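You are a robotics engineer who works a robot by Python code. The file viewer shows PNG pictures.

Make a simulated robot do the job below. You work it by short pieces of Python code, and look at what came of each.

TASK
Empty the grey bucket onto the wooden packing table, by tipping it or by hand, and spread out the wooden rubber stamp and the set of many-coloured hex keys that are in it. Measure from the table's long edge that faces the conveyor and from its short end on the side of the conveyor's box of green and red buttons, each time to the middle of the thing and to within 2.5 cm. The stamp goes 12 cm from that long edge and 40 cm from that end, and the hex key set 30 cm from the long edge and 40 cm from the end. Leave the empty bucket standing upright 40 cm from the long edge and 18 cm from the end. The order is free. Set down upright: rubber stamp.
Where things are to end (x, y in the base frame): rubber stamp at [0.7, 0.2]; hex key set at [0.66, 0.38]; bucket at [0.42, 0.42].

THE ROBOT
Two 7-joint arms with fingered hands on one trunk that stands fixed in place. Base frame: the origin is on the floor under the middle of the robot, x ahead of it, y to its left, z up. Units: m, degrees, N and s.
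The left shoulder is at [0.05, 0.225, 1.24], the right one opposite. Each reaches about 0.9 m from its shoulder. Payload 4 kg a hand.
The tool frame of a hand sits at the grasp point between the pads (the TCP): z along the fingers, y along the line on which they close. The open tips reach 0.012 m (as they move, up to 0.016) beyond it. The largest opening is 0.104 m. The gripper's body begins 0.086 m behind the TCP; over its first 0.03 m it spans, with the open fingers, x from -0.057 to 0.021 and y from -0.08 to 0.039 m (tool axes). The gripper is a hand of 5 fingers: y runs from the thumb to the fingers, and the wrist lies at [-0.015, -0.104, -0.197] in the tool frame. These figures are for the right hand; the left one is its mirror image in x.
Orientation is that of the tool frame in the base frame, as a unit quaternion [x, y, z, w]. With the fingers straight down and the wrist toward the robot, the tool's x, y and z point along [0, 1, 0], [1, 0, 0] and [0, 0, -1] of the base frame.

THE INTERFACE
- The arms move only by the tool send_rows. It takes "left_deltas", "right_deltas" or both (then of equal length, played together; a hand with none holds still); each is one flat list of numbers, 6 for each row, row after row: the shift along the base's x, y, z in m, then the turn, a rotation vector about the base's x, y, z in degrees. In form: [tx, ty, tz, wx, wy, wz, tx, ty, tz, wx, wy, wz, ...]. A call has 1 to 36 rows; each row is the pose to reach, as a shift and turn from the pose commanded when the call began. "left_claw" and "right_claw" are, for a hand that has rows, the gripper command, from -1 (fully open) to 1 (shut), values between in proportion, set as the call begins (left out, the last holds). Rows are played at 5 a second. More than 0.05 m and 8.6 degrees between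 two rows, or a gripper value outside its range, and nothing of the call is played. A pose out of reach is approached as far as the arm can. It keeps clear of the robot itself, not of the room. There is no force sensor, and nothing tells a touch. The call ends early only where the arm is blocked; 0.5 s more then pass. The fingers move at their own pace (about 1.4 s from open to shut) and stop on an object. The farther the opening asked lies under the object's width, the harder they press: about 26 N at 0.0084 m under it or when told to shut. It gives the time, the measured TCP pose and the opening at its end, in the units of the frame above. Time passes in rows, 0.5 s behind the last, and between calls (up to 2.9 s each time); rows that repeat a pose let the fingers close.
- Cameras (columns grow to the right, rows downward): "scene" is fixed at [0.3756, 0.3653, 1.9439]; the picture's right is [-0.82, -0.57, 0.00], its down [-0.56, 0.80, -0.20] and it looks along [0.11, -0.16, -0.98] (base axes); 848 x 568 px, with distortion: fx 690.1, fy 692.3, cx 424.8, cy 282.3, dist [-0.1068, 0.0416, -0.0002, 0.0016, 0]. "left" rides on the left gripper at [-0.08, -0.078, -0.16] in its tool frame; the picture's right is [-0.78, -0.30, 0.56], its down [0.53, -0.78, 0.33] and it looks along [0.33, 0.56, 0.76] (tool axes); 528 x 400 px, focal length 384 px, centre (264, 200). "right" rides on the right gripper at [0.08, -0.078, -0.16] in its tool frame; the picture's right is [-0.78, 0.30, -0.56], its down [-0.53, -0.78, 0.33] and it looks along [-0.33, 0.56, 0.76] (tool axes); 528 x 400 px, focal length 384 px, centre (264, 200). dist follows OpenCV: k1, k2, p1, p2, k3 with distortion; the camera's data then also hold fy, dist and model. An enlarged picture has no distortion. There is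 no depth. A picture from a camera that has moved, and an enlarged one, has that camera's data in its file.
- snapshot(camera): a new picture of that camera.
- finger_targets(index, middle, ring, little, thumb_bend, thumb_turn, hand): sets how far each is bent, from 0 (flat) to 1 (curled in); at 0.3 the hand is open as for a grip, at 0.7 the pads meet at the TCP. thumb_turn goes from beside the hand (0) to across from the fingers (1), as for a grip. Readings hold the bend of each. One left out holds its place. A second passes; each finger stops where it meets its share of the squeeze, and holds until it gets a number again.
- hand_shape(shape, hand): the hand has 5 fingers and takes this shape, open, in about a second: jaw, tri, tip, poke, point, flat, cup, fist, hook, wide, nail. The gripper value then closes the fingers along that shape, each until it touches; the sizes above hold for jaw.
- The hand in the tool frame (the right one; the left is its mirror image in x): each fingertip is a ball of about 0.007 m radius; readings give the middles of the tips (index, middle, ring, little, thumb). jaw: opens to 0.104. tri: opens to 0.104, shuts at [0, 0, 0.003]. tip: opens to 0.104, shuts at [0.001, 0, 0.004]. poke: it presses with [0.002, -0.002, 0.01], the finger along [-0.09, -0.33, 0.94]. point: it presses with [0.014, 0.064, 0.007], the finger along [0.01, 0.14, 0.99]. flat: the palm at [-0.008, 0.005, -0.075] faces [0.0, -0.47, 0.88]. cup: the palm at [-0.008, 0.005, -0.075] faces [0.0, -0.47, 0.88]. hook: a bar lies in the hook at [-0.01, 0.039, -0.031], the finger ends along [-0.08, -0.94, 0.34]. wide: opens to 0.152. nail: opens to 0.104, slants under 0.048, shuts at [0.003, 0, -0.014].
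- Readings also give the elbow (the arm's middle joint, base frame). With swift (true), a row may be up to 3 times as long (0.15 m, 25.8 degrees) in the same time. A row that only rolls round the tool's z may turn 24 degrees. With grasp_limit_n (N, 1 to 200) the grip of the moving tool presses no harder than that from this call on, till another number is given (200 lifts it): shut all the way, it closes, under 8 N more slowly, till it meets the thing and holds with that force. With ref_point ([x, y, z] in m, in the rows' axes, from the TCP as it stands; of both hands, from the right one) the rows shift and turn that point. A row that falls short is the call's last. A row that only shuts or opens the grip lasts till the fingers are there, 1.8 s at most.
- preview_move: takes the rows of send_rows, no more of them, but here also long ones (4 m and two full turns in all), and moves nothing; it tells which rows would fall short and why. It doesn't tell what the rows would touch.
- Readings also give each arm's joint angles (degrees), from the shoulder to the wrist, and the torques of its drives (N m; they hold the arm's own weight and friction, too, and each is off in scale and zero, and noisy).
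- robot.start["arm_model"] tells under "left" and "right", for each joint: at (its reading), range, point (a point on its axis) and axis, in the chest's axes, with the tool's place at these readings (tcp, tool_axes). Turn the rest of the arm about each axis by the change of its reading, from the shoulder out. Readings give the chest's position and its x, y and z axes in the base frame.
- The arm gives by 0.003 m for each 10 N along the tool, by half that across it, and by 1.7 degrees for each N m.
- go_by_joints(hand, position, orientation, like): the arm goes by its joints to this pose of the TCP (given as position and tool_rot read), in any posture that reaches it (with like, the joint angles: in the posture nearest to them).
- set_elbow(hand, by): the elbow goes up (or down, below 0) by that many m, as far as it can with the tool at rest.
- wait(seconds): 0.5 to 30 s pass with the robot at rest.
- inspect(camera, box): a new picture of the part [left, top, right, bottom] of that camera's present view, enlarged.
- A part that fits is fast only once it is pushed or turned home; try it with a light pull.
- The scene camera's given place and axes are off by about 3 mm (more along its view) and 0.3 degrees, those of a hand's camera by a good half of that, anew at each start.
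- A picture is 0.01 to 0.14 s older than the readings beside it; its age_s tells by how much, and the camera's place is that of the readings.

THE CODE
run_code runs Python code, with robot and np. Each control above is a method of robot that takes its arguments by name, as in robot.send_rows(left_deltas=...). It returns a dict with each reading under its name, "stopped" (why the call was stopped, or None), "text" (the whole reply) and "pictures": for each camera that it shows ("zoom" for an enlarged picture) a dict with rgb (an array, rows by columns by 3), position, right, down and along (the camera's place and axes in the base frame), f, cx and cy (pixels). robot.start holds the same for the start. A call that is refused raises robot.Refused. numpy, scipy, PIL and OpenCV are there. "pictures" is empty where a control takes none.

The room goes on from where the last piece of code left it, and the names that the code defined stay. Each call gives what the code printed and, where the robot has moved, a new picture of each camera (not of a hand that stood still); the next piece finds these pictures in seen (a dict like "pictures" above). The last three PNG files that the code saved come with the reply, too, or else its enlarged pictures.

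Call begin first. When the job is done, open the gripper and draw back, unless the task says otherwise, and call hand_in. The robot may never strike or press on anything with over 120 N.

Request:
begin()

```text
The code runs in /workdir/runs/start0.
time: 0.0
left_position: [0.4179, 0.4835, 1.1584]
left_tool_rot: [0.514, 0.858, 0.001, 0.001]
left_gripper_width: 0.1037
left_shape: jaw
left_bend: [0.3, 0.3, 0.3, 0.3, 0.3, 0.97]
left_fingertips: [[-0.0069, 0.0583, 0.0031], [0.0109, 0.0597, 0.0037], [0.0276, 0.0608, -0.0001], [0.0431, 0.0571, -0.0196], [0.0003, -0.0588, 0.0022]]
left_joint angles: [-12.8, 81.7, 40.7, 121.5, 67.0, -95.0, 48.7]
left_joint torques: [6.57, 12.91, 7.27, 0.05, -0.55, 0.63, -0.06]
left_elbow: [0.0546, 0.5725, 1.1994]
right_position: [0.506, 0.0002, 1.179]
right_tool_rot: [0.514, 0.858, 0.0, 0.0]
right_gripper_width: 0.1036
right_shape: jaw
right_bend: [0.3, 0.3, 0.3, 0.3, 0.3, 0.97]
right_fingertips: [[0.0066, 0.0579, 0.003], [-0.0108, 0.059, 0.004], [-0.0279, 0.0588, 0.0], [-0.043, 0.0563, -0.019], [-0.0004, -0.0584, 0.0027]]
right_joint angles: [80.2, 21.0, -54.2, 109.1, 60.6, -99.6, 45.5]
right_joint torques: [19.37, 0.27, 6.31, 1.44, -0.6, 0.92, -0.21]
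right_elbow: [0.3795, -0.3374, 1.1954]
chest position: [-0.0003, -0.0006, 1.2404]
chest axes: [[1.0, 0.0, 0.0], [0.0, 1.0, 0.0], [0.0, 0.0, 1.0]]
at 0 s; pictures: scene, right, left
```

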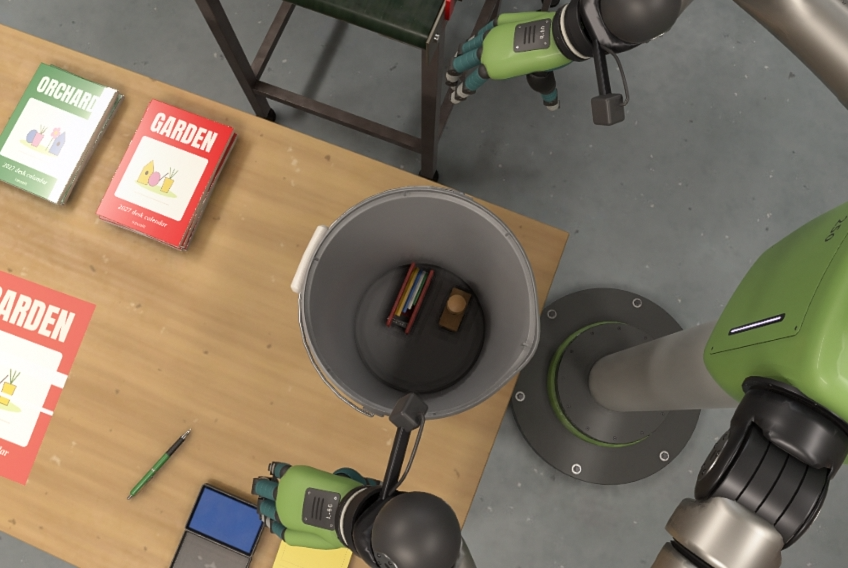

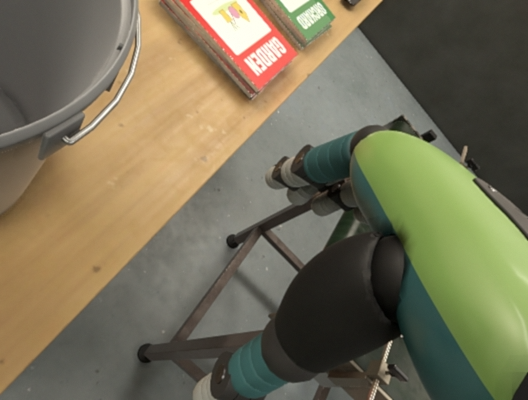

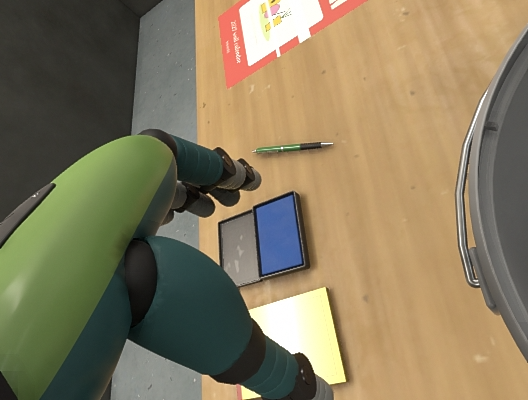

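```python
import pprint
s=robot.start
print(s.keys())
pprint.pprint(s['arm_model'])
for k,v in s['pictures'].items():
    print(k,{a:b for a,b in v.items() if a!='rgb'})
z=robot.inspect(camera='scene',box=[350,230,500,360])
print({a:b for a,b in z['pictures']['zoom'].items() if a!='rgb'})
z2=robot.inspect(camera='scene',box=[270,170,580,440])
```

```text
dict_keys(['stopped', 'text', 'time', 'left_position', 'left_tool_rot', 'left_gripper_width', 'left_shape', 'left_bend', 'left_fingertips', 'left_joint angles', 'left_joint torques', 'left_elbow', 'right_position', 'right_tool_rot', 'right_gripper_width', 'right_shape', 'right_bend', 'right_fingertips', 'right_joint angles', 'right_joint torques', 'right_elbow', 'chest position', 'chest axes', 'pictures', 'arm_model'])
{'left': {'at': [-12.85, 81.69, 40.69, 121.48, 67.03, -95.0, 48.74],
          'axis': [[0.0, -1.0, 0.0],
                   [0.975, 0.0, -0.2224],
                   [0.0321, -0.9895, 0.1408],
                   [0.4688, -0.1095, -0.8765],
                   [-0.7695, 0.4365, -0.4662],
                   [-0.2163, -0.865, -0.4528],
                   [-0.5315, -0.2847, 0.7978]],
          'point': [[0.05, 0.155, 0.0],
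                    [0.05, 0.225, 0.0],
                    [0.0466, 0.3289, -0.0148],
                    [0.0564, 0.5732, -0.0401],
                    [0.1464, 0.545, 0.0115],
                    [0.319, 0.447, 0.1161],
                    [0.3483, 0.4627, 0.0723]],
          'range': [[-66.0, 170.0],
                    [-23.0, 147.0],
                    [-147.0, 147.0],
                    [2.0, 144.0],
                    [-164.0, 164.0],
                    [-115.0, 115.0],
                    [-172.0, 172.0]],
          'slides': [False, False, False, False, False, False, False],
          'tcp': [0.4185, 0.4832, -0.0809],
          'tool_axes': [[-0.473, 0.8811, -0.0007],
                        [0.8811, 0.473, 0.0014],
                        [0.0016, 0.0, -1.0]]},
 'right': {'at': [80.16, 21.04, -54.22, 109.1, 60.55, -99.64, 45.53],
           'axis': [[0.0, -1.0, 0.0],
                    [-0.1709, 0.0, -0.9853],
                    [0.9196, -0.3591, -0.1595],
                    [-0.0682, -0.5456, 0.8353],
                    [0.0648, 0.833, 0.5494],
                    [0.8334, -0.348, 0.4293],
                    [0.5302, 0.2846, -0.7987]],
           'point': [[0.05, -0.155, 0.0],
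                     [0.05, -0.225, 0.0],
                     [0.1466, -0.2627, -0.0167],
                     [0.3796, -0.3355, -0.0453],
                     [0.4064, -0.2494, 0.0132],
                     [0.4209, -0.0625, 0.1365],
                     [0.45, -0.0468, 0.0925]],
           'range': [[-66.0, 170.0],
                     [-23.0, 147.0],
                     [-147.0, 147.0],
                     [2.0, 144.0],
                     [-164.0, 164.0],
                     [-115.0, 115.0],
                     [-172.0, 172.0]],
           'slides': [False, False, False, False, False, False, False],
           'tcp': [0.5058, 0.0001, -0.0608],
           'tool_axes': [[-0.4727, 0.8812, 0.0002],
                         [0.8812, 0.4727, -0.0001],
                         [-0.0001, 0.0001, -1.0]]}}
scene {'position': array([0.3756, 0.3653, 1.9439]), 'right': array([-0.8187, -0.5743,  0.    ]), 'down': array([-0.5632,  0.803 , -0.1951]), 'along': array([ 0.112 , -0.1597, -0.9808]), 'f': 690.1, 'cx': 424.8, 'cy': 282.3, 'fy': 692.3, 'dist': array([-0.1068,  0.0416, -0.0002,  0.0016,  0.    ]), 'model': 'radial', 'age_s': 0.116}
right {'position': array([0.3984, 0.0341, 1.3402]), 'right': array([ 0.6272, -0.545 ,  0.5564]), 'down': array([-0.4322, -0.8378, -0.3333]), 'along': array([ 0.6479, -0.0314, -0.7611]), 'f': 384.0, 'cx': 264.0, 'cy': 200.0, 'age_s': 0.049}
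left {'position': array([0.387 , 0.3757, 1.3201]), 'right': array([ 0.1053, -0.824 , -0.5567]), 'down': array([-0.9373,  0.105 , -0.3326]), 'along': array([ 0.3325,  0.5568, -0.7612]), 'f': 384.0, 'cx': 264.0, 'cy': 200.0, 'age_s': 0.023}
{'position': array([0.3756, 0.3653, 1.9439]), 'right': array([-0.8187, -0.5743,  0.    ]), 'down': array([-0.5632,  0.803 , -0.1951]), 'along': array([ 0.112 , -0.1597, -0.9808]), 'f': 3036.7, 'cx': 423.2, 'cy': 229.8, 'age_s': 0.116}
at 0 s; pictures: 002_zoom.png, 003_zoom.png
```

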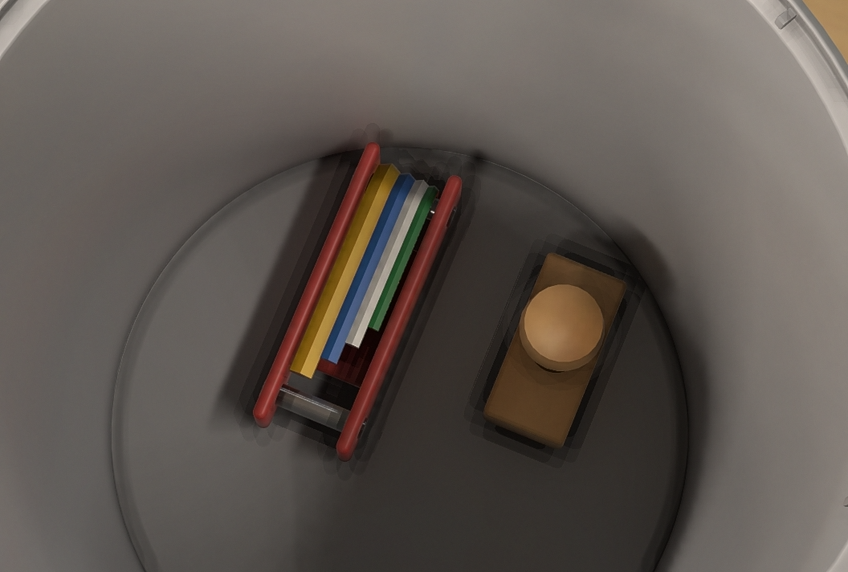

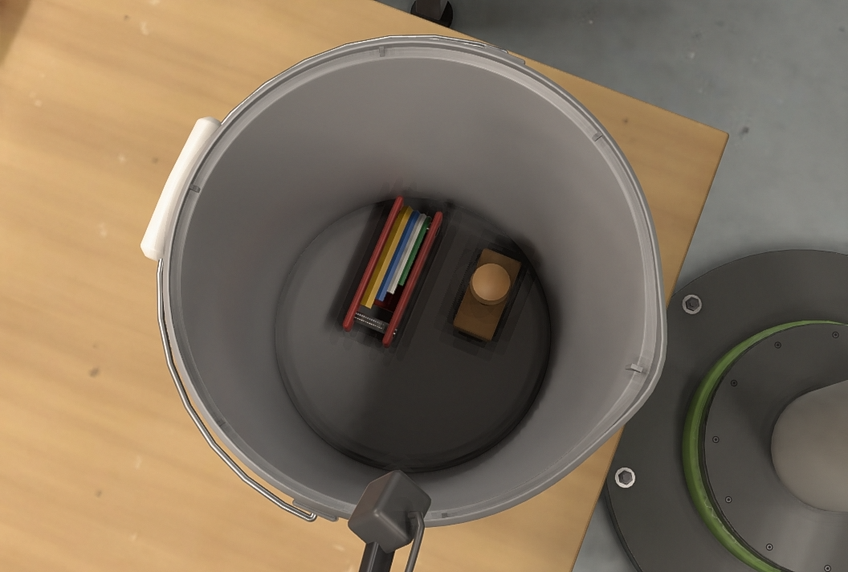

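```python
import cv2
from PIL import Image, ImageDraw
from scipy.spatial.transform import Rotation as R
np.set_printoptions(precision=4,suppress=True,linewidth=160)
def ray(p,u,v):
    if 'dist' in p and p.get('dist') is not None:
        K=np.array([[p['f'],0,p['cx']],[0,p.get('fy',p['f']),p['cy']],[0,0,1.]])
        xy=cv2.undistortPoints(np.array([[[u,v]]],float),K,np.array(p['dist'],float))[0,0]
    else:
        xy=[(u-p['cx'])/p['f'],(v-p['cy'])/p['f']]
    d=np.array(p['along'])+xy[0]*np.array(p['right'])+xy[1]*np.array(p['down'])
    return np.array(p['position']),d/np.linalg.norm(d)
def onz(p,u,v,z):
    o,d=ray(p,u,v); return o+d*(z-o[2])/d[2]
def tri(*obs):
    A=np.zeros((3,3));b=np.zeros(3);rs=[]
    for p,u,v in obs:
        o,d=ray(p,u,v);M=np.eye(3)-np.outer(d,d);A+=M;b+=M@o;rs.append((o,M))
    X=np.linalg.solve(A,b)
    return X,[round(float(np.linalg.norm(M@(X-o))),4) for o,M in rs]
def proj(p,X):
    X=np.atleast_2d(X)-p['position']
    c=np.stack([X@p['right'],X@p['down'],X@p['along']],1)
    x=c[:,0]/c[:,2];y=c[:,1]/c[:,2]
    if p.get('dist') is not None:
        k1,k2,p1,p2,k3=p['dist'];r2=x*x+y*y;f=1+k1*r2+k2*r2*r2+k3*r2**3
        x,y=x*f+2*p1*x*y+p2*(r2+2*x*x),y*f+p1*(r2+2*y*y)+2*p2*x*y
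    return np.stack([x*p['f']+p['cx'],y*p.get('fy',p['f'])+p['cy']],1)
P0=s['pictures']
S0,L0,R0=P0['scene'],P0['left'],P0['right']
ZS=z['pictures']['zoom'];ZB=z2['pictures']['zoom']
print('pen tip',tri((S0,190,429),(L0,333,144)))
print('pen end',tri((S0,128,499),(L0,252,152)))
print('poster corner',tri((S0,25,485),(L0,228,87)))
print('pad corner',tri((S0,204,484),(L0,296,192)))
print('garden',tri((S0,235,126),(R0,255,92)))
def crop(p,box,sc,name):
    im=Image.fromarray(p['rgb']).crop(box);im=im.resize((im.width*sc,im.height*sc),Image.BICUBIC);im.save(name)
zl=robot.inspect(camera='left',box=[400,0,528,400])
zr=robot.inspect(camera='right',box=[0,0,264,220])
```

```text
pen tip (array([0.662 , 0.5924, 0.8664]), [0.0039, 0.0039])
pen end (array([0.6707, 0.7294, 0.8802]), [0.0051, 0.0051])
poster corner (array([0.8207, 0.8106, 0.8783]), [0.0015, 0.0015])
pad corner (array([0.5898, 0.6416, 0.878 ]), [0.0043, 0.0043])
garden (array([0.8901, 0.1683, 0.9049]), [0.0083, 0.0083])
at 0 s; pictures: 004_zoom.png, 005_zoom.png
```

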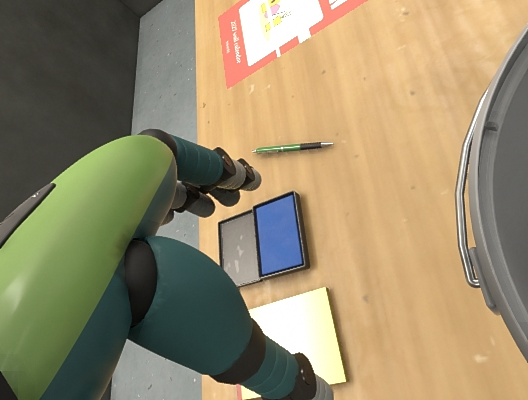

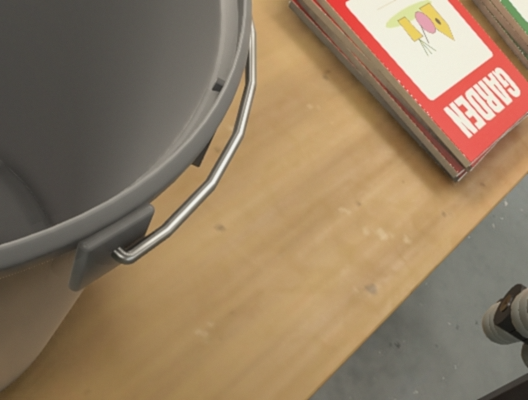

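```python
for zt in (0.86,0.87,0.88):
    c=onz(S0,568,233,zt);a=onz(S0,0,25,zt);b=onz(S0,460,533,zt)
    e1=(a-c)/np.linalg.norm(a-c);e2=(b-c)/np.linalg.norm(b-c)
    print(zt,c,e1,e2,e1@e2)
    for L,E in((.12,.40),(.30,.40),(.40,.18)): print('   ',c+e1*E+e2*L)
    print('  right cam edge',[ (onz(R0,u,v,zt)-c)@np.array([-e1[1],e1[0],0]) for u,v in((382,0),(0,392))])
# rim circle as function of height
from scipy.optimize import least_squares
def circ(P):
    P=np.array(P)[:,:2];A=np.c_[2*P,np.ones(len(P))];x=np.linalg.lstsq(A,(P**2).sum(1),rcond=None)[0]
    r=np.sqrt(x[2]+x[0]**2+x[1]**2);return x[:2],r,np.abs(np.linalg.norm(P-x[:2],axis=1)-r).max()
rimpx=[(168,280),(190,180),(260,95),(380,44),(500,57),(600,125),(654,240),(450,523),(330,508),(230,440),(180,360)]
botpx=[(275,335),(300,255),(400,197),(500,232),(550,330),(520,420),(430,471),(320,435)]
for zz in (1.05,1.08,1.1,1.12,1.14): print(zz,circ([onz(ZB,u,v,zz) for u,v in rimpx]))
print('bottom',circ([onz(ZB,u,v,0.878) for u,v in botpx]))
ZR=zr['pictures']['zoom']
print('handle end R',tri((ZB,508,50),(ZR,122,255)))
print('handle end L',tri((ZB,315,517),(L0,478,286)))
print('rib',tri((ZB,383,50),(ZR,218,85)))
robot.inspect(camera='scene',box=[370,170,520,260])
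robot.inspect(camera='scene',box=[290,330,440,430])
robot.inspect(camera='scene',box=[460,280,560,400])
```

```text
0.86 [ 0.3551 -0.0123  0.86  ] [0.9717 0.2362 0.    ] [-0.2407  0.9706  0.    ] -0.0045990252740220235
    [0.7149 0.1987 0.86  ]
    [0.6716 0.3734 0.86  ]
    [0.4337 0.4185 0.86  ]
  right cam edge [np.float64(0.010640356319590765), np.float64(0.007831814234762702)]
0.87 [ 0.3553 -0.0088  0.87  ] [0.9717 0.2362 0.    ] [-0.2407  0.9706  0.    ] -0.004599025274021915
    [0.7151 0.2022 0.87  ]
    [0.6718 0.3769 0.87  ]
    [0.4339 0.422  0.87  ]
  right cam edge [np.float64(0.007803677020750495), np.float64(0.005053621859804707)]
0.88 [ 0.3555 -0.0053  0.88  ] [0.9717 0.2362 0.    ] [-0.2407  0.9706  0.    ] -0.004599025274021914
    [0.7153 0.2057 0.88  ]
    [0.672  0.3804 0.88  ]
    [0.4341 0.4255 0.88  ]
  right cam edge [np.float64(0.004966997721910061), np.float64(0.0022754294848466084)]
1.05 (array([0.4696, 0.243 ]), np.float64(0.1529626246064382), np.float64(0.0011815838636838605))
1.08 (array([0.4665, 0.2471]), np.float64(0.14782907640396253), np.float64(0.0011419289627887519))
1.1 (array([0.4644, 0.2498]), np.float64(0.14440671093564647), np.float64(0.0011154923621928825))
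1.12 (array([0.4623, 0.2526]), np.float64(0.14098434546732896), np.float64(0.001089055761595653))
1.14 (array([0.4602, 0.2553]), np.float64(0.13756197999901246), np.float64(0.0010626191609992564))
bottom (array([0.4635, 0.2553]), np.float64(0.10172719649924519), np.float64(0.0015556972308351513))
handle end R (array([0.488 , 0.1139, 1.1272]), [0.0053, 0.0053])
handle end L (array([0.4304, 0.401 , 1.057 ]), [0.003, 0.003])
rib (array([0.5478, 0.1582, 1.1334]), [0.0046, 0.0046])
at 0 s; pictures: 006_zoom.png, 007_zoom.png, 008_zoom.png
```

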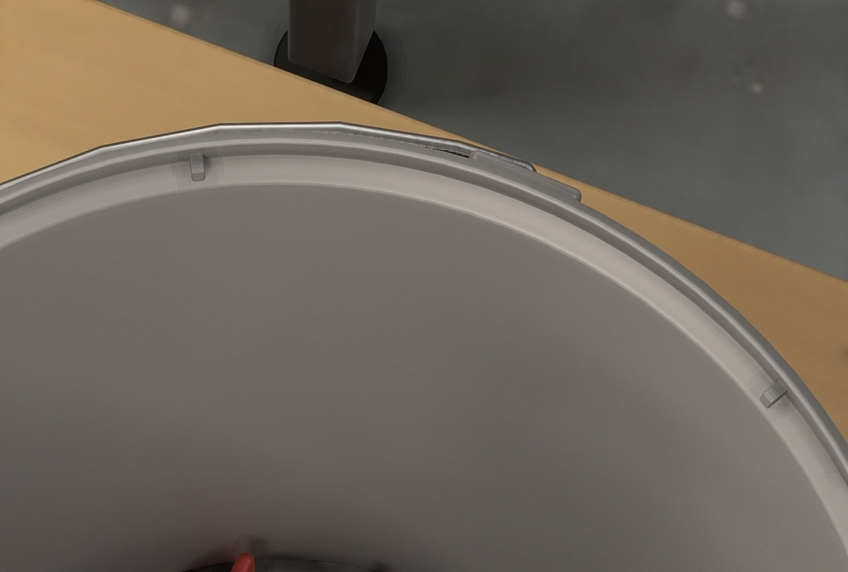

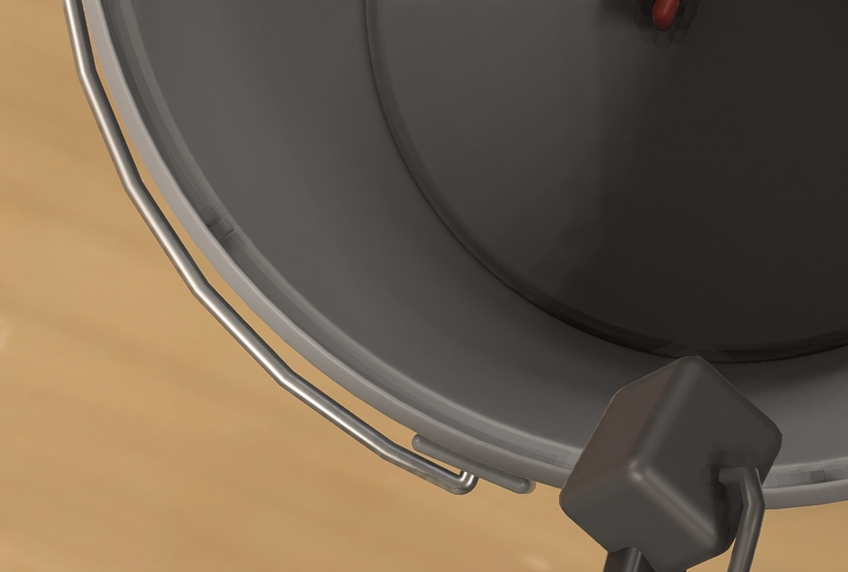

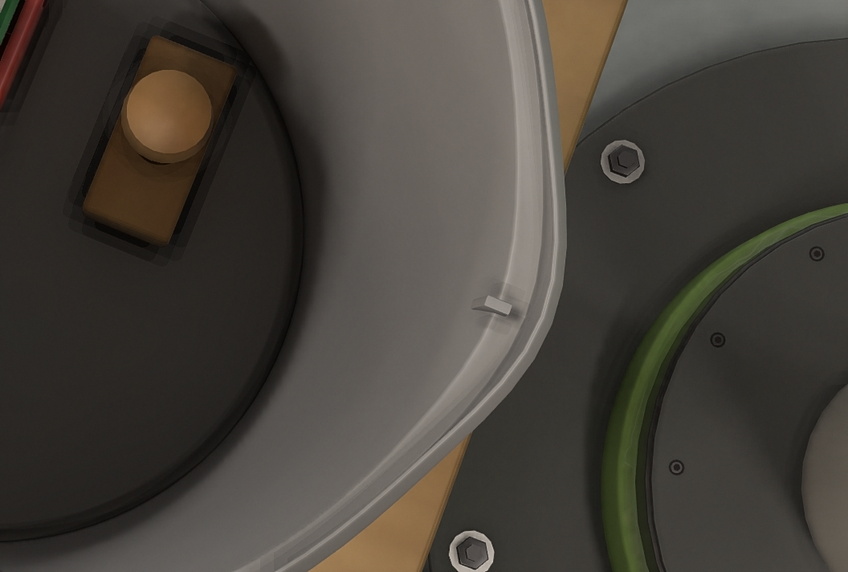

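```python
AM=s['arm_model'];CH=np.array([0,0,1.24])
def fk(h,q):
    m=AM[h];Rm=np.eye(3);t=np.zeros(3);pts=[];axs=[]
    for i in range(7):
        a=np.array(m['axis'][i]);a=a/np.linalg.norm(a);p=np.array(m['point'][i])
        pts.append(Rm@p+t+CH);axs.append(Rm@a)
        Ri=R.from_rotvec(a*np.radians(q[i]-m['at'][i])).as_matrix()
        t=Rm@(p-Ri@p)+t;Rm=Rm@Ri
    T=R.from_matrix(np.array(m['tool_axes']).T).as_matrix()
    return Rm@np.array(m['tcp'])+t+CH,Rm@T,np.array(pts),np.array(axs)
p,T,pts,axs=fk('left',AM['left']['at'])
print(p,T,R.from_quat(s['left_tool_rot']).as_matrix())
print('joint pts in tool',(pts-p)@T); print('axes in tool',axs@T)
p,T,pts,axs=fk('left',[0]*7);print(p,T,pts,axs)
for nm,pp,zz in (('knob',(563,322),0.945),('sbase',(556,350),0.895),('hex',(360,300),0.90)):
    print(nm,onz(ZS,*pp,zz))
print([onz(ZS,u,v,0.895) for u,v in ((548,254),(627,284),(563,446),(485,415))])
print([onz(ZS,u,v,0.90) for u,v in ((373,145),(455,178),(344,458),(262,424))])
```

```text
[0.4185 0.4832 1.1591] [[-0.473   0.8811  0.0016]
 [ 0.8811  0.473   0.    ]
 [-0.0007  0.0014 -1.    ]] [[-0.4718  0.8817  0.0027]
 [ 0.8817  0.4718  0.0007]
 [-0.0007  0.0027 -1.    ]]
joint pts in tool [[-0.1149 -0.4798 -0.0815]
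 [-0.0533 -0.4467 -0.0815]
 [ 0.0399 -0.4006 -0.0667]
 [ 0.2505 -0.2764 -0.0414]
 [ 0.1831 -0.2104 -0.0928]
 [ 0.015  -0.1045 -0.1972]
 [ 0.015  -0.0713 -0.1533]]
axes in tool [[-0.8811 -0.473  -0.    ]
 [-0.461   0.8587  0.2239]
 [-0.8871 -0.4395 -0.1408]
 [-0.3176  0.36    0.8772]
 [ 0.7489 -0.4722  0.465 ]
 [-0.6595 -0.6003  0.4524]
 [-0.     -0.6018 -0.7986]]
[0.0148 0.21   0.3397] [[-0.0001  0.7987 -0.6018]
 [ 1.      0.0002  0.0001]
 [ 0.0002 -0.6018 -0.7987]] [[0.05   0.155  1.24  ]
 [0.05   0.225  1.24  ]
 [0.05   0.225  1.135 ]
 [0.07   0.225  0.89  ]
 [0.0499 0.225  0.7844]
 [0.05   0.2249 0.56  ]
 [0.0501 0.225  0.505 ]] [[ 0.     -1.      0.    ]
 [ 1.      0.      0.    ]
 [-0.     -0.0001  1.    ]
 [ 0.     -1.     -0.0001]
 [-0.0001 -0.0002  1.    ]
 [ 0.0001 -1.     -0.0002]
 [-0.     -0.0002  1.    ]]
knob [0.4335 0.2015 0.945 ]
sbase [0.4328 0.2029 0.895 ]
hex [0.4985 0.2284 0.9   ]
[array([0.4545, 0.1764, 0.895 ]), array([0.4257, 0.1693, 0.895 ]), array([0.4117, 0.2293, 0.895 ]), array([0.44 , 0.236, 0.895])]
[array([0.5268, 0.1805, 0.9   ]), array([0.4963, 0.1737, 0.9   ]), array([0.4711, 0.2768, 0.9   ]), array([0.5011, 0.2835, 0.9   ])]
at 0 s; pictures: none, as the robot has not moved
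```

```python
last=dict(s)
CMD={h:(np.array(s[h+'_position'],float),R.from_quat(s[h+'_tool_rot']).as_matrix()) for h in('left','right')}
def meas(h,r=None):
    r=r or last
    return np.array(r[h+'_position'],float),R.from_quat(r[h+'_tool_rot']).as_matrix()
def upd(r):
    for k,v in r.items():
        if k!='pictures': last[k]=v
    return r
def ori(yaw,tx=0,ty=0):
    # tool y at azimuth yaw, z down; then tilt about tool x and tool y (deg)
    a=np.radians(yaw);y=np.array([np.cos(a),np.sin(a),0]);zz=np.array([0,0,-1.]);x=np.cross(y,zz)
    return np.stack([x,y,zz],1)@R.from_euler('y',ty,degrees=True).as_matrix()@R.from_euler('x',tx,degrees=True).as_matrix()
def path(h,wps,step=0.03,astep=6,n=None):
    p0,R0_=CMD[h];out=[];pp,RR=p0,R0_
    for p,Rm in wps:
        p=np.array(p,float) if p is not None else pp;Rm=Rm if Rm is not None else RR
        rv=R.from_matrix(Rm@RR.T).as_rotvec()
        k=n or max(1,int(np.ceil(max(np.linalg.norm(p-pp)/step,np.degrees(np.linalg.norm(rv))/astep))))
        for i in range(1,k+1):
            out.append((pp+(p-pp)*i/k,R.from_rotvec(rv*i/k).as_matrix()@RR))
        pp,RR=p,Rm
    return out
def rows(h,ps):
    p0,R0_=CMD[h]
    return [float(x) for p,Rm in ps for x in np.r_[p-p0,np.degrees(R.from_matrix(Rm@R0_.T).as_rotvec())]]
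def status(h):
    p,Rm=meas(h);pc,Rc=CMD[h]
    print(h,'t',last['time'],'pos',p,'err',p-pc,'rot err %.1f'%np.degrees(R.from_matrix(Rm@Rc.T).magnitude()),'w',last[h+'_gripper_width'],'\n   q',last[h+'_joint angles'],'elbow',last[h+'_elbow'],'\n   tau',last[h+'_joint torques'],'bend',last[h+'_bend'])
def move(h,wps,claw=None,step=0.03,astep=6,hold=0,quiet=False,**kw):
    ps=path(h,wps,step,astep);ps+= [ps[-1]]*hold
    while ps:
        ch,ps=ps[:36],ps[36:]
        a={h+'_deltas':rows(h,ch)}
        if claw is not None:a[h+'_claw']=claw
        r=upd(robot.send_rows(**a,**kw))
        if r['stopped']:
            print('STOPPED',r['text']);CMD[h]=meas(h);break
        CMD[h]=ch[-1]
    if not quiet: status(h)
    return r
def prev(h,wps,step=0.04,astep=8):
    ps=path(h,wps,step,astep)
    r=robot.preview_move(**{h+'_deltas':rows(h,ps[:36])});print(len(ps),r['text']);return r
CAM={'left':dict(p=np.array([-0.08,-0.078,-0.16]),r=np.array([-0.78,-0.30,0.56]),d=np.array([0.53,-0.78,0.33]),a=np.array([0.33,0.56,0.76])),
     'right':dict(p=np.array([0.08,-0.078,-0.16]),r=np.array([-0.78,0.30,-0.56]),d=np.array([-0.53,-0.78,0.33]),a=np.array([-0.33,0.56,0.76]))}
def campred(h,p,Rm):
    c=CAM[h];return dict(position=p+Rm@c['p'],right=Rm@c['r'],down=Rm@c['d'],along=Rm@c['a'],f=384.,cx=264.,cy=200.)
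for tx,ty in ((20,0),(-20,0),(0,20),(0,-20)):
    print(tx,ty,ori(0,tx,ty)@np.array([.015,-.1045,-.197]))
Rv=ori(20,25,-15)
pv=np.array([0.44,0.31,1.21])
cp=campred('left',pv,Rv);print(cp['position'],proj(cp,[[0.4335,0.2015,0.945],[0.4985,0.2284,0.9]]))
prev('left',[([0.418,0.4835,1.22],None),(pv,Rv)])
```

```text
20 0 [-0.0308  0.015   0.2209]
-20 0 [-0.1656  0.015   0.1494]
0 20 [-0.1045 -0.0533  0.1902]
0 -20 [-0.1045  0.0815  0.18  ]
[0.4478 0.2796 1.4026] [[400.4935 242.0132]
 [360.5254 195.7632]]
7 every row is in reach
left fingertips at the last pose, as now bent (base frame): [[0.493, 0.315, 1.186], [0.488, 0.331, 1.18], [0.485, 0.348, 1.179], [0.483, 0.368, 1.193], [0.388, 0.297, 1.233]]
at 0 s; pictures: scene
```

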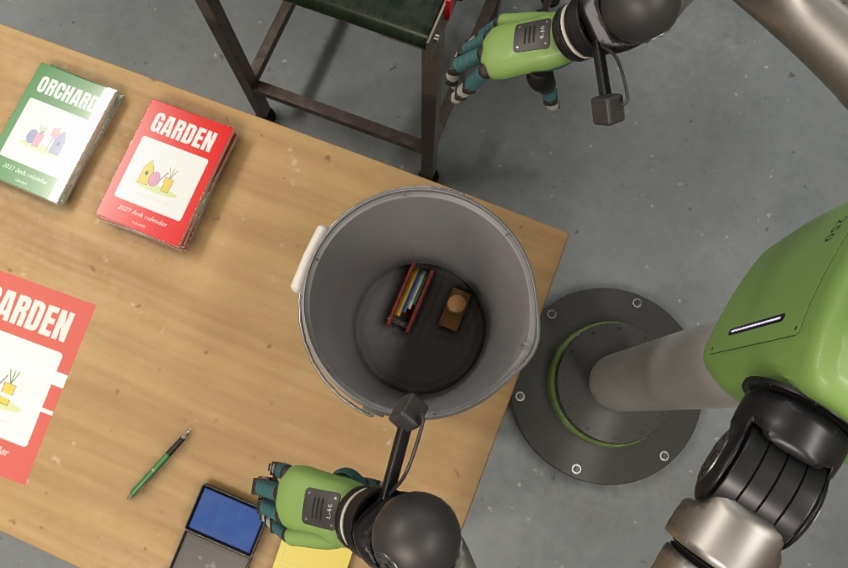

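```python
r=move('left',[([0.418,0.4835,1.22],None),([0.44,0.36,1.21],Rv)])
print(r.keys())
z=robot.inspect(camera='left',box=[300,130,528,330]);ZL1=z['pictures']['zoom']
```

```text
left t 2.3 pos [0.4414 0.3596 1.2122] err [ 0.0014 -0.0004  0.0022] rot err 0.3 w 0.1037 
   q [-22.8, 108.3, 41.7, 104.9, 112.4, -83.0, 48.6] elbow [0.1106, 0.5507, 1.3472] 
   tau [10.23, 10.61, 7.72, -1.95, -0.05, 0.52, 0.0] bend [0.3, 0.3, 0.3, 0.3, 0.3, 0.97]
dict_keys(['stopped', 'text', 'time', 'left_position', 'left_tool_rot', 'left_gripper_width', 'left_shape', 'left_bend', 'left_fingertips', 'left_joint angles', 'left_joint torques', 'left_elbow', 'right_position', 'right_tool_rot', 'right_gripper_width', 'right_shape', 'right_bend', 'right_fingertips', 'right_joint angles', 'right_joint torques', 'right_elbow', "left joints allow a turn about the tool's z of", 'chest position', 'chest axes', 'pictures'])
at 2 s; pictures: scene, left, 012_zoom.png
```

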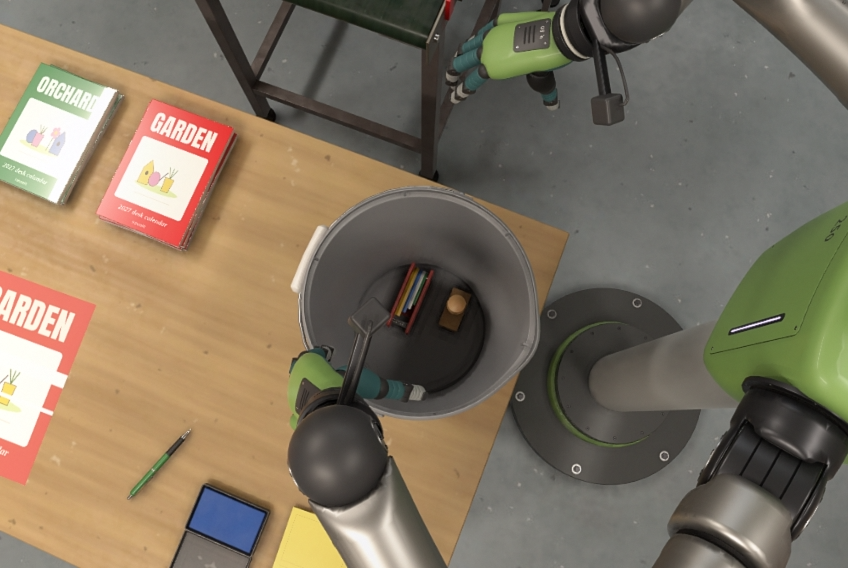

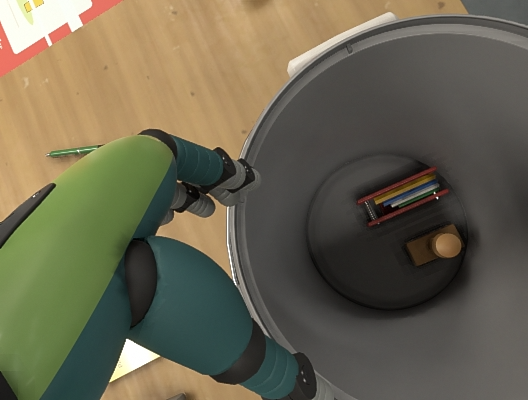

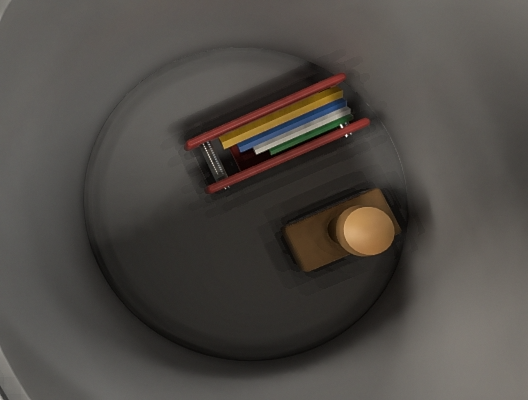

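```python
L1=seen['left'];S1=seen['scene']
def look(h,X,half=45):
    p=robot.snapshot(camera=h)['pictures'][h];u,v=proj(p,X)[0]
    hw=half*1.32
    u=min(max(u,hw),528-hw);v=min(max(v,half),400-half)
    return p,robot.inspect(camera=h,box=[int(u-hw),int(v-half),int(u+hw),int(v+half)])['pictures']['zoom']
mid=[0.462,0.215,0.91]
_,ZA=look('left',mid,55)
Rv2=ori(-20,20,-5);pv2=np.array([0.56,0.40,1.20]);cp=campred('left',pv2,Rv2);print(cp['position'],proj(cp,mid))
Rv3=ori(20,35,-15);pv3=np.array([0.34,0.24,1.21]);cp=campred('left',pv3,Rv3);print(cp['position'],proj(cp,mid))
move('left',[(pv2,Rv2)])
L2,ZB2=look('left',mid,55)
```

```text
[0.5206 0.346  1.3833] [[539.8205 177.0334]]
[0.3771 0.2197 1.4005] [[279.828  121.3332]]
left t 4.2 pos [0.5594 0.3979 1.1998] err [-0.0006 -0.0021 -0.0002] rot err 0.2 w 0.1035 
   q [-45.2, 127.3, 48.4, 74.0, 122.2, -77.9, -7.1] elbow [0.2194, 0.4936, 1.3878] 
   tau [15.43, 7.42, 7.49, -3.27, 0.08, 0.52, -0.06] bend [0.3, 0.3, 0.3, 0.3, 0.3, 0.97]
at 4 s; pictures: scene, left, 015_zoom.png, 018_zoom.png
```

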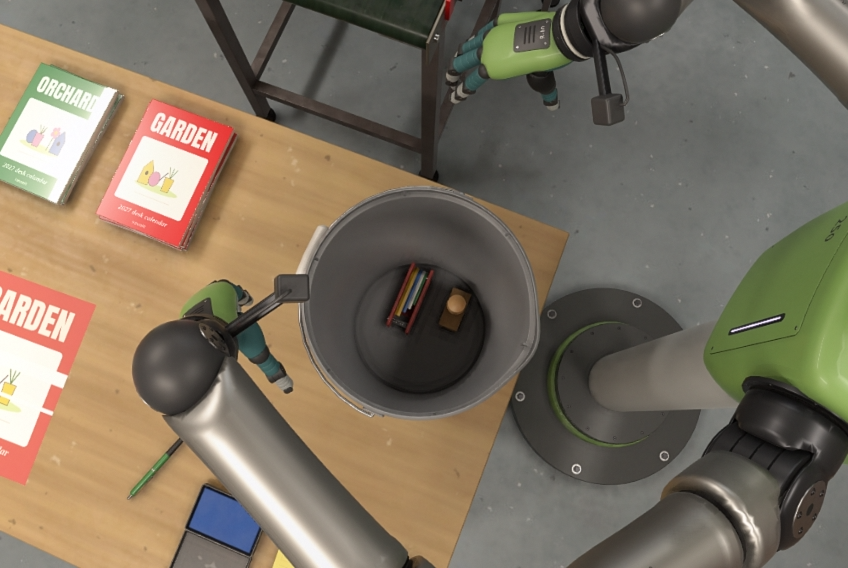

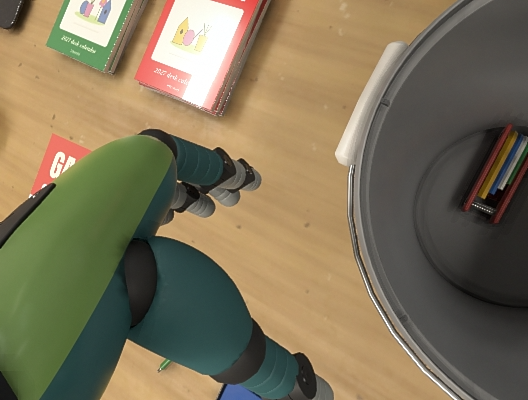

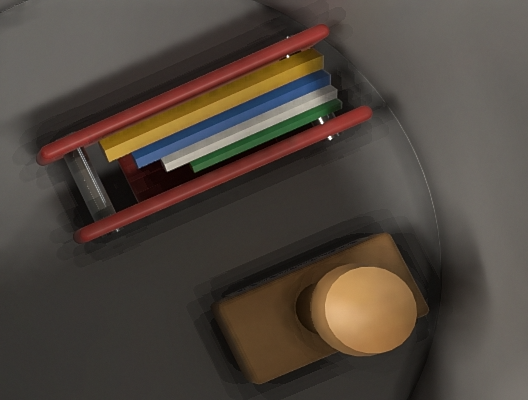

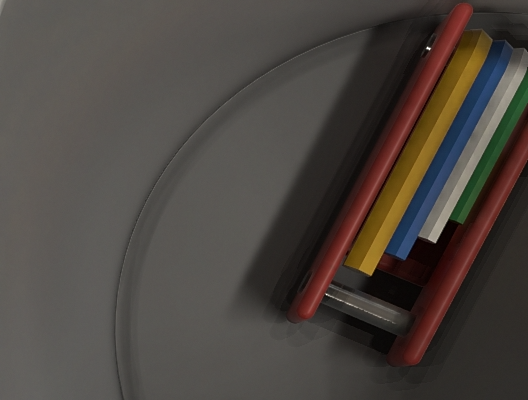

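```python
S2=seen['scene'];r2=dict(last)
zt=robot.inspect(camera='scene',box=[170,260,330,410])['pictures']['zoom'];ZT2=zt
Rv3=ori(20,35,-15);pv3=np.array([0.36,0.29,1.21])
prev('left',[(pv3,Rv3)])
move('left',[(pv3,Rv3)])
L3,ZC=look('left',mid,55)
```

```text
6 every row is in reach
left fingertips at the last pose, as now bent (base frame): [[0.409, 0.291, 1.178], [0.403, 0.306, 1.172], [0.4, 0.324, 1.17], [0.402, 0.344, 1.183], [0.311, 0.281, 1.242]]
left t 6.3 pos [0.3606 0.2894 1.2096] err [ 0.0006 -0.0006 -0.0004] rot err 0.1 w 0.1035 
   q [-17.3, 107.5, 40.5, 117.7, 121.5, -87.0, 59.6] elbow [0.0981, 0.5542, 1.347] 
   tau [7.73, 10.25, 7.18, -2.88, 0.2, 0.27, -0.11] bend [0.3, 0.3, 0.3, 0.3, 0.3, 0.97]
at 6 s; pictures: scene, left, 020_zoom.png, 024_zoom.png
```

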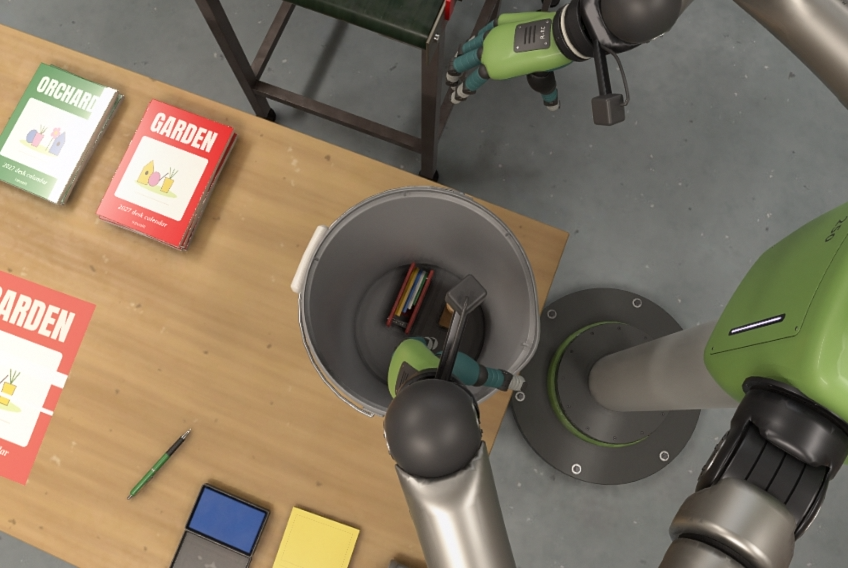

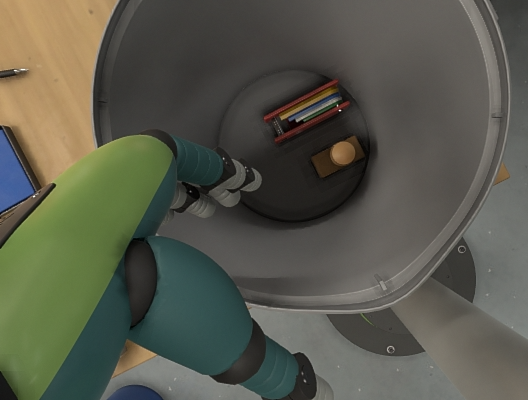

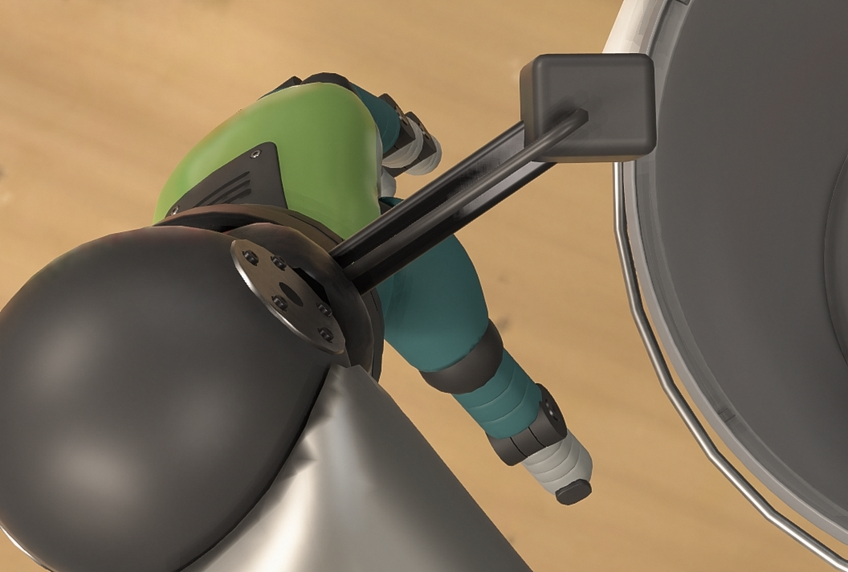

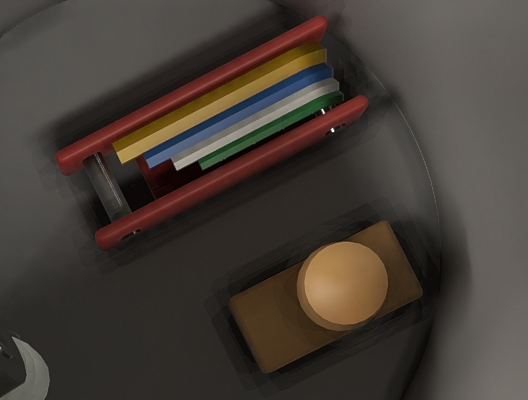

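```python
S3=seen['scene']
print('hand cams only')
F={'hexFarL':[(ZA,39,155),(ZB2,297,318),(ZC,58,158)],
'hexNearL':[(ZA,75,237),(ZB2,399,362),(ZC,97,238)],
'hexFarR':[(ZA,329,30),(ZB2,466,5),(ZC,326,19)],
'hexNearR':[(ZA,372,111),(ZC,367,100)],
'yellowtip':[(ZA,107,162),(ZB2,370,276),(ZC,122,163)],
'knob':[(ZA,371,311),(ZC,346,283)],
'st1':[(ZA,217,301),(ZC,231,298)],'st2':[(ZA,258,385),(ZC,268,374)],'st3':[(ZA,391,232),(ZC,387,220)],'st4':[(ZA,429,310),(ZC,424,295)],
'rib+x':[(L1,349,47),(L2,385,104)],'rib+y':[(L2,405,319),(L3,102,102)]}
SC={'hexFarL':(ZS,261,424),'hexNearL':(ZS,344,458),'hexFarR':(ZS,374,144),'hexNearR':(ZS,456,177),'yellowtip':(ZS,313,378),'knob':(ZS,563,323),'st1':(ZS,485,415),'st2':(ZS,563,446),'st3':(ZS,548,254),'st4':(ZS,627,284),'rib+x':(ZB,195,188),'rib+y':(ZT2,726,415)}
for k,o in F.items():
    X,e=tri(*o);Y=onz(*SC[k],X[2]);print(k,X,e,'scene-hand',Y-X)
print('pen tip',tri((L0,333,144),(L3,29,70)))
print('pen end',tri((L0,252,152),(L1,48,155)))
print('poster',tri((L0,228,87),(L1,0,76)))
print('pad',tri((L0,296,192),(L3,8,125)))
print('corner',onz(L3,510,177,0.87),onz(S0,568,233,0.87))
# wrist and forearm size
p,T,pts,axs=fk('left',last['left_joint angles']);print(p,pts[5],proj(S3,pts[5]),proj(S3,pts[4]))
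print('scale mm/px',((pts[5]-S3['position'])@S3['along'])/690)
```

```text
hand cams only
hexFarL [0.4947 0.2832 0.9044] [0.0012, 0.0009, 0.0021] scene-hand [0.0062 0.0008 0.    ]
hexNearL [0.4644 0.2766 0.9003] [0.0016, 0.0002, 0.0018] scene-hand [ 0.0066  0.0002 -0.    ]
hexFarR [0.5166 0.1806 0.9084] [0.001, 0.0005, 0.0013] scene-hand [0.0089 0.0009 0.    ]
hexNearR [0.4863 0.1734 0.9079] [0.0008, 0.0008] scene-hand [0.009  0.0013 0.    ]
yellowtip [0.4871 0.2614 0.9068] [0.001, 0.0005, 0.0015] scene-hand [ 0.0081 -0.0005  0.    ]
knob [0.4239 0.2026 0.9549] [0.0009, 0.0009] scene-hand [0.0088 0.0008 0.    ]
st1 [0.4329 0.2342 0.8922] [0.0006, 0.0006] scene-hand [ 0.0073  0.0014 -0.    ]
st2 [0.4028 0.2285 0.8979] [0.0007, 0.0007] scene-hand [ 0.0088  0.0012 -0.    ]
st3 [0.4452 0.1751 0.9004] [0.0006, 0.0006] scene-hand [ 0.0088  0.0023 -0.    ]
st4 [0.4168 0.1673 0.8923] [0.0004, 0.0004] scene-hand [0.009  0.0016 0.    ]
rib+x [0.5837 0.2865 1.1355] [0.0006, 0.0006] scene-hand [ 0.008  -0.0012  0.    ]
rib+y [0.4919 0.3841 1.1346] [0.0002, 0.0002] scene-hand [0.0086 0.     0.    ]
pen tip (array([0.6605, 0.5961, 0.8643]), [0.0002, 0.0002])
pen end (array([0.6631, 0.7254, 0.8852]), [0.0024, 0.0024])
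poster (array([0.8221, 0.8089, 0.8744]), [0.005, 0.005])
pad (array([0.6001, 0.663 , 0.8449]), [0.0012, 0.0012])
corner [ 0.3441 -0.0125  0.87  ] [ 0.3553 -0.0088  0.87  ]
[0.3607 0.2897 1.2089] [0.3617 0.3666 1.419 ] [[439.0791 431.6593]] [[517.7372 706.6162]]
scale mm/px 0.000743613827544849
at 6 s; pictures: none, as the robot has not moved
```

```python
import time
move('right',[([0.506,0.0,1.23],ori(10))],claw=0.0,hold=4)
Rv4=ori(-70,-10,-15);pv4=np.array([0.50,0.29,1.21])
cp=campred('left',pv4,Rv4);print(cp['position'],proj(cp,[[0.506,0,1.23],[0.45,0,1.33],[0.4,0,1.43]]))
Rv4=ori(-60,-35,-20);pv4=np.array([0.52,0.30,1.26])
cp=campred('left',pv4,Rv4);print(cp['position'],proj(cp,[[0.506,0,1.23],[0.45,0,1.33],[0.4,0,1.43]]))
prev('left',[(pv4,Rv4)])
```

```text
right t 8.0 pos [ 0.5053 -0.0004  1.2313] err [-0.0007 -0.0004  0.0013] rot err 0.3 w 0.0513 
   q [96.6, 20.7, -64.9, 105.2, 67.0, -102.9, 66.4] elbow [0.3813, -0.3333, 1.2854] 
   tau [18.18, 0.92, 6.38, -0.14, -0.78, 0.61, -0.13] bend [0.5, 0.5, 0.5, 0.5, 0.5, 1.0]
[0.4266 0.3746 1.3698] [[ 293.3791  -28.8651]
 [ 324.0066 -207.5894]
 [ 374.4291 -573.0055]]
[0.4026 0.412  1.3685] [[ 444.7362  108.3125]
 [ 500.227   -14.7959]
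 [ 577.2192 -206.2959]]
11 every row is in reach
left fingertips at the last pose, as now bent (base frame): [[0.549, 0.26, 1.292], [0.564, 0.266, 1.286], [0.578, 0.276, 1.283], [0.588, 0.297, 1.291], [0.486, 0.335, 1.227]]
at 8 s; pictures: scene, right
```

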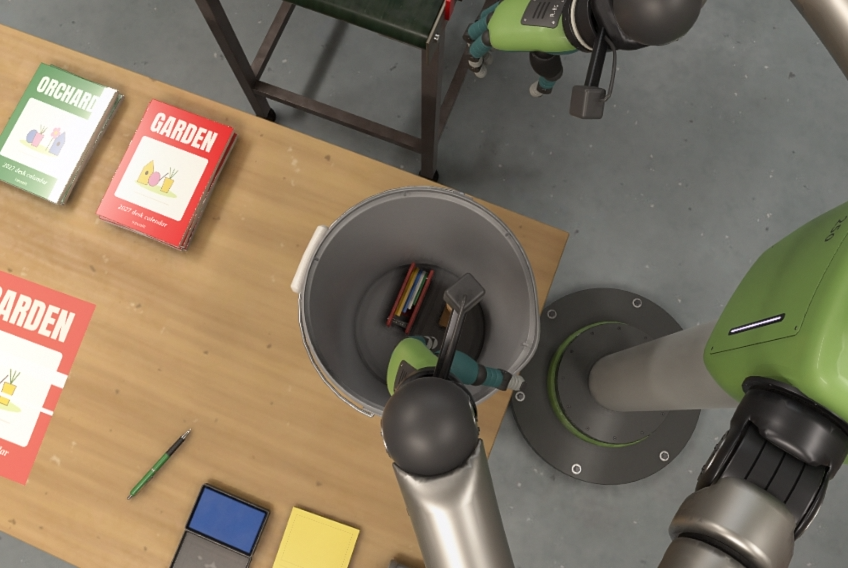

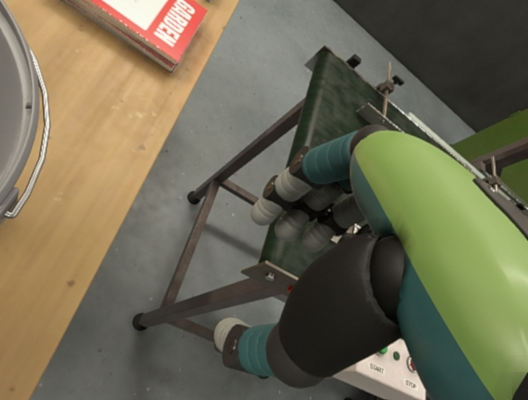

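```python
Rs=ori(10,0,70);print(Rs)
prev('right',[([0.60,0.13,1.30],Rs)])
move('right',[([0.60,0.13,1.30],Rs)])
p=robot.snapshot(camera='scene')['pictures']['scene'];pt,Rt=meas('right')
uv=proj(p,[pt,pt+Rt@[0,-.1,-.2]]);print(uv);c=uv.mean(0)
zz=robot.inspect(camera='scene',box=[int(c[0]-190),int(max(0,c[1]-130)),int(c[0]+190),int(max(0,c[1]-130)+260)])['pictures']['zoom']
im=Image.fromarray(zz['rgb']);d=ImageDraw.Draw(im)
off=np.array([0.006,0,0])
for y in np.arange(-0.14,0.081,0.02):
    a=proj(zz,[pt+off+Rt@[0,y,0.02],pt+off+Rt@[0,y,-0.24]]);d.line([tuple(a[0]),tuple(a[1])],fill=(255,255,0) if abs(y)<1e-6 else (255,255,255));d.text(tuple(a[0]),'%d'%round(y*100),fill=(255,0,0))
for z_ in np.arange(-0.24,0.021,0.02):
    a=proj(zz,[pt+off+Rt@[0,0.08,z_],pt+off+Rt@[0,-0.14,z_]]);d.line([tuple(a[0]),tuple(a[1])],fill=(255,255,0) if abs(z_)<1e-6 else (255,255,255));d.text(tuple(a[0]-[20,5]),'%d'%round(z_*100),fill=(255,0,0))
im.save('prof.png');print(last['right_fingertips'])
```

```text
[[-0.0594  0.9848 -0.1632]
 [ 0.3368  0.1736  0.9254]
 [ 0.9397  0.     -0.342 ]]
9 every row is in reach
right fingertips at the last pose, as now bent (base frame): [[0.631, 0.141, 1.305], [0.632, 0.136, 1.289], [0.635, 0.127, 1.275], [0.64, 0.111, 1.264], [0.567, 0.127, 1.299]]
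right t 11.0 pos [0.6002 0.1293 1.301 ] err [ 0.0002 -0.0007  0.001 ] rot err 0.3 w 0.0517 
   q [72.4, 13.0, -43.4, 88.6, 68.1, -55.6, 76.4] elbow [0.3816, -0.2888, 1.1474] 
   tau [21.49, 0.25, 5.63, 4.02, -0.04, 1.68, -0.15] bend [0.5, 0.5, 0.5, 0.5, 0.5, 1.0]
[[377.1793  93.6226]
 [551.0803 -58.1937]]
[[0.0061, 0.0333, 0.0042], [-0.0109, 0.0333, 0.0041], [-0.0266, 0.034, 0.0008], [-0.0422, 0.0361, -0.0112], [-0.0005, -0.0325, 0.0028]]
at 11 s; pictures: scene, right, prof.png
```

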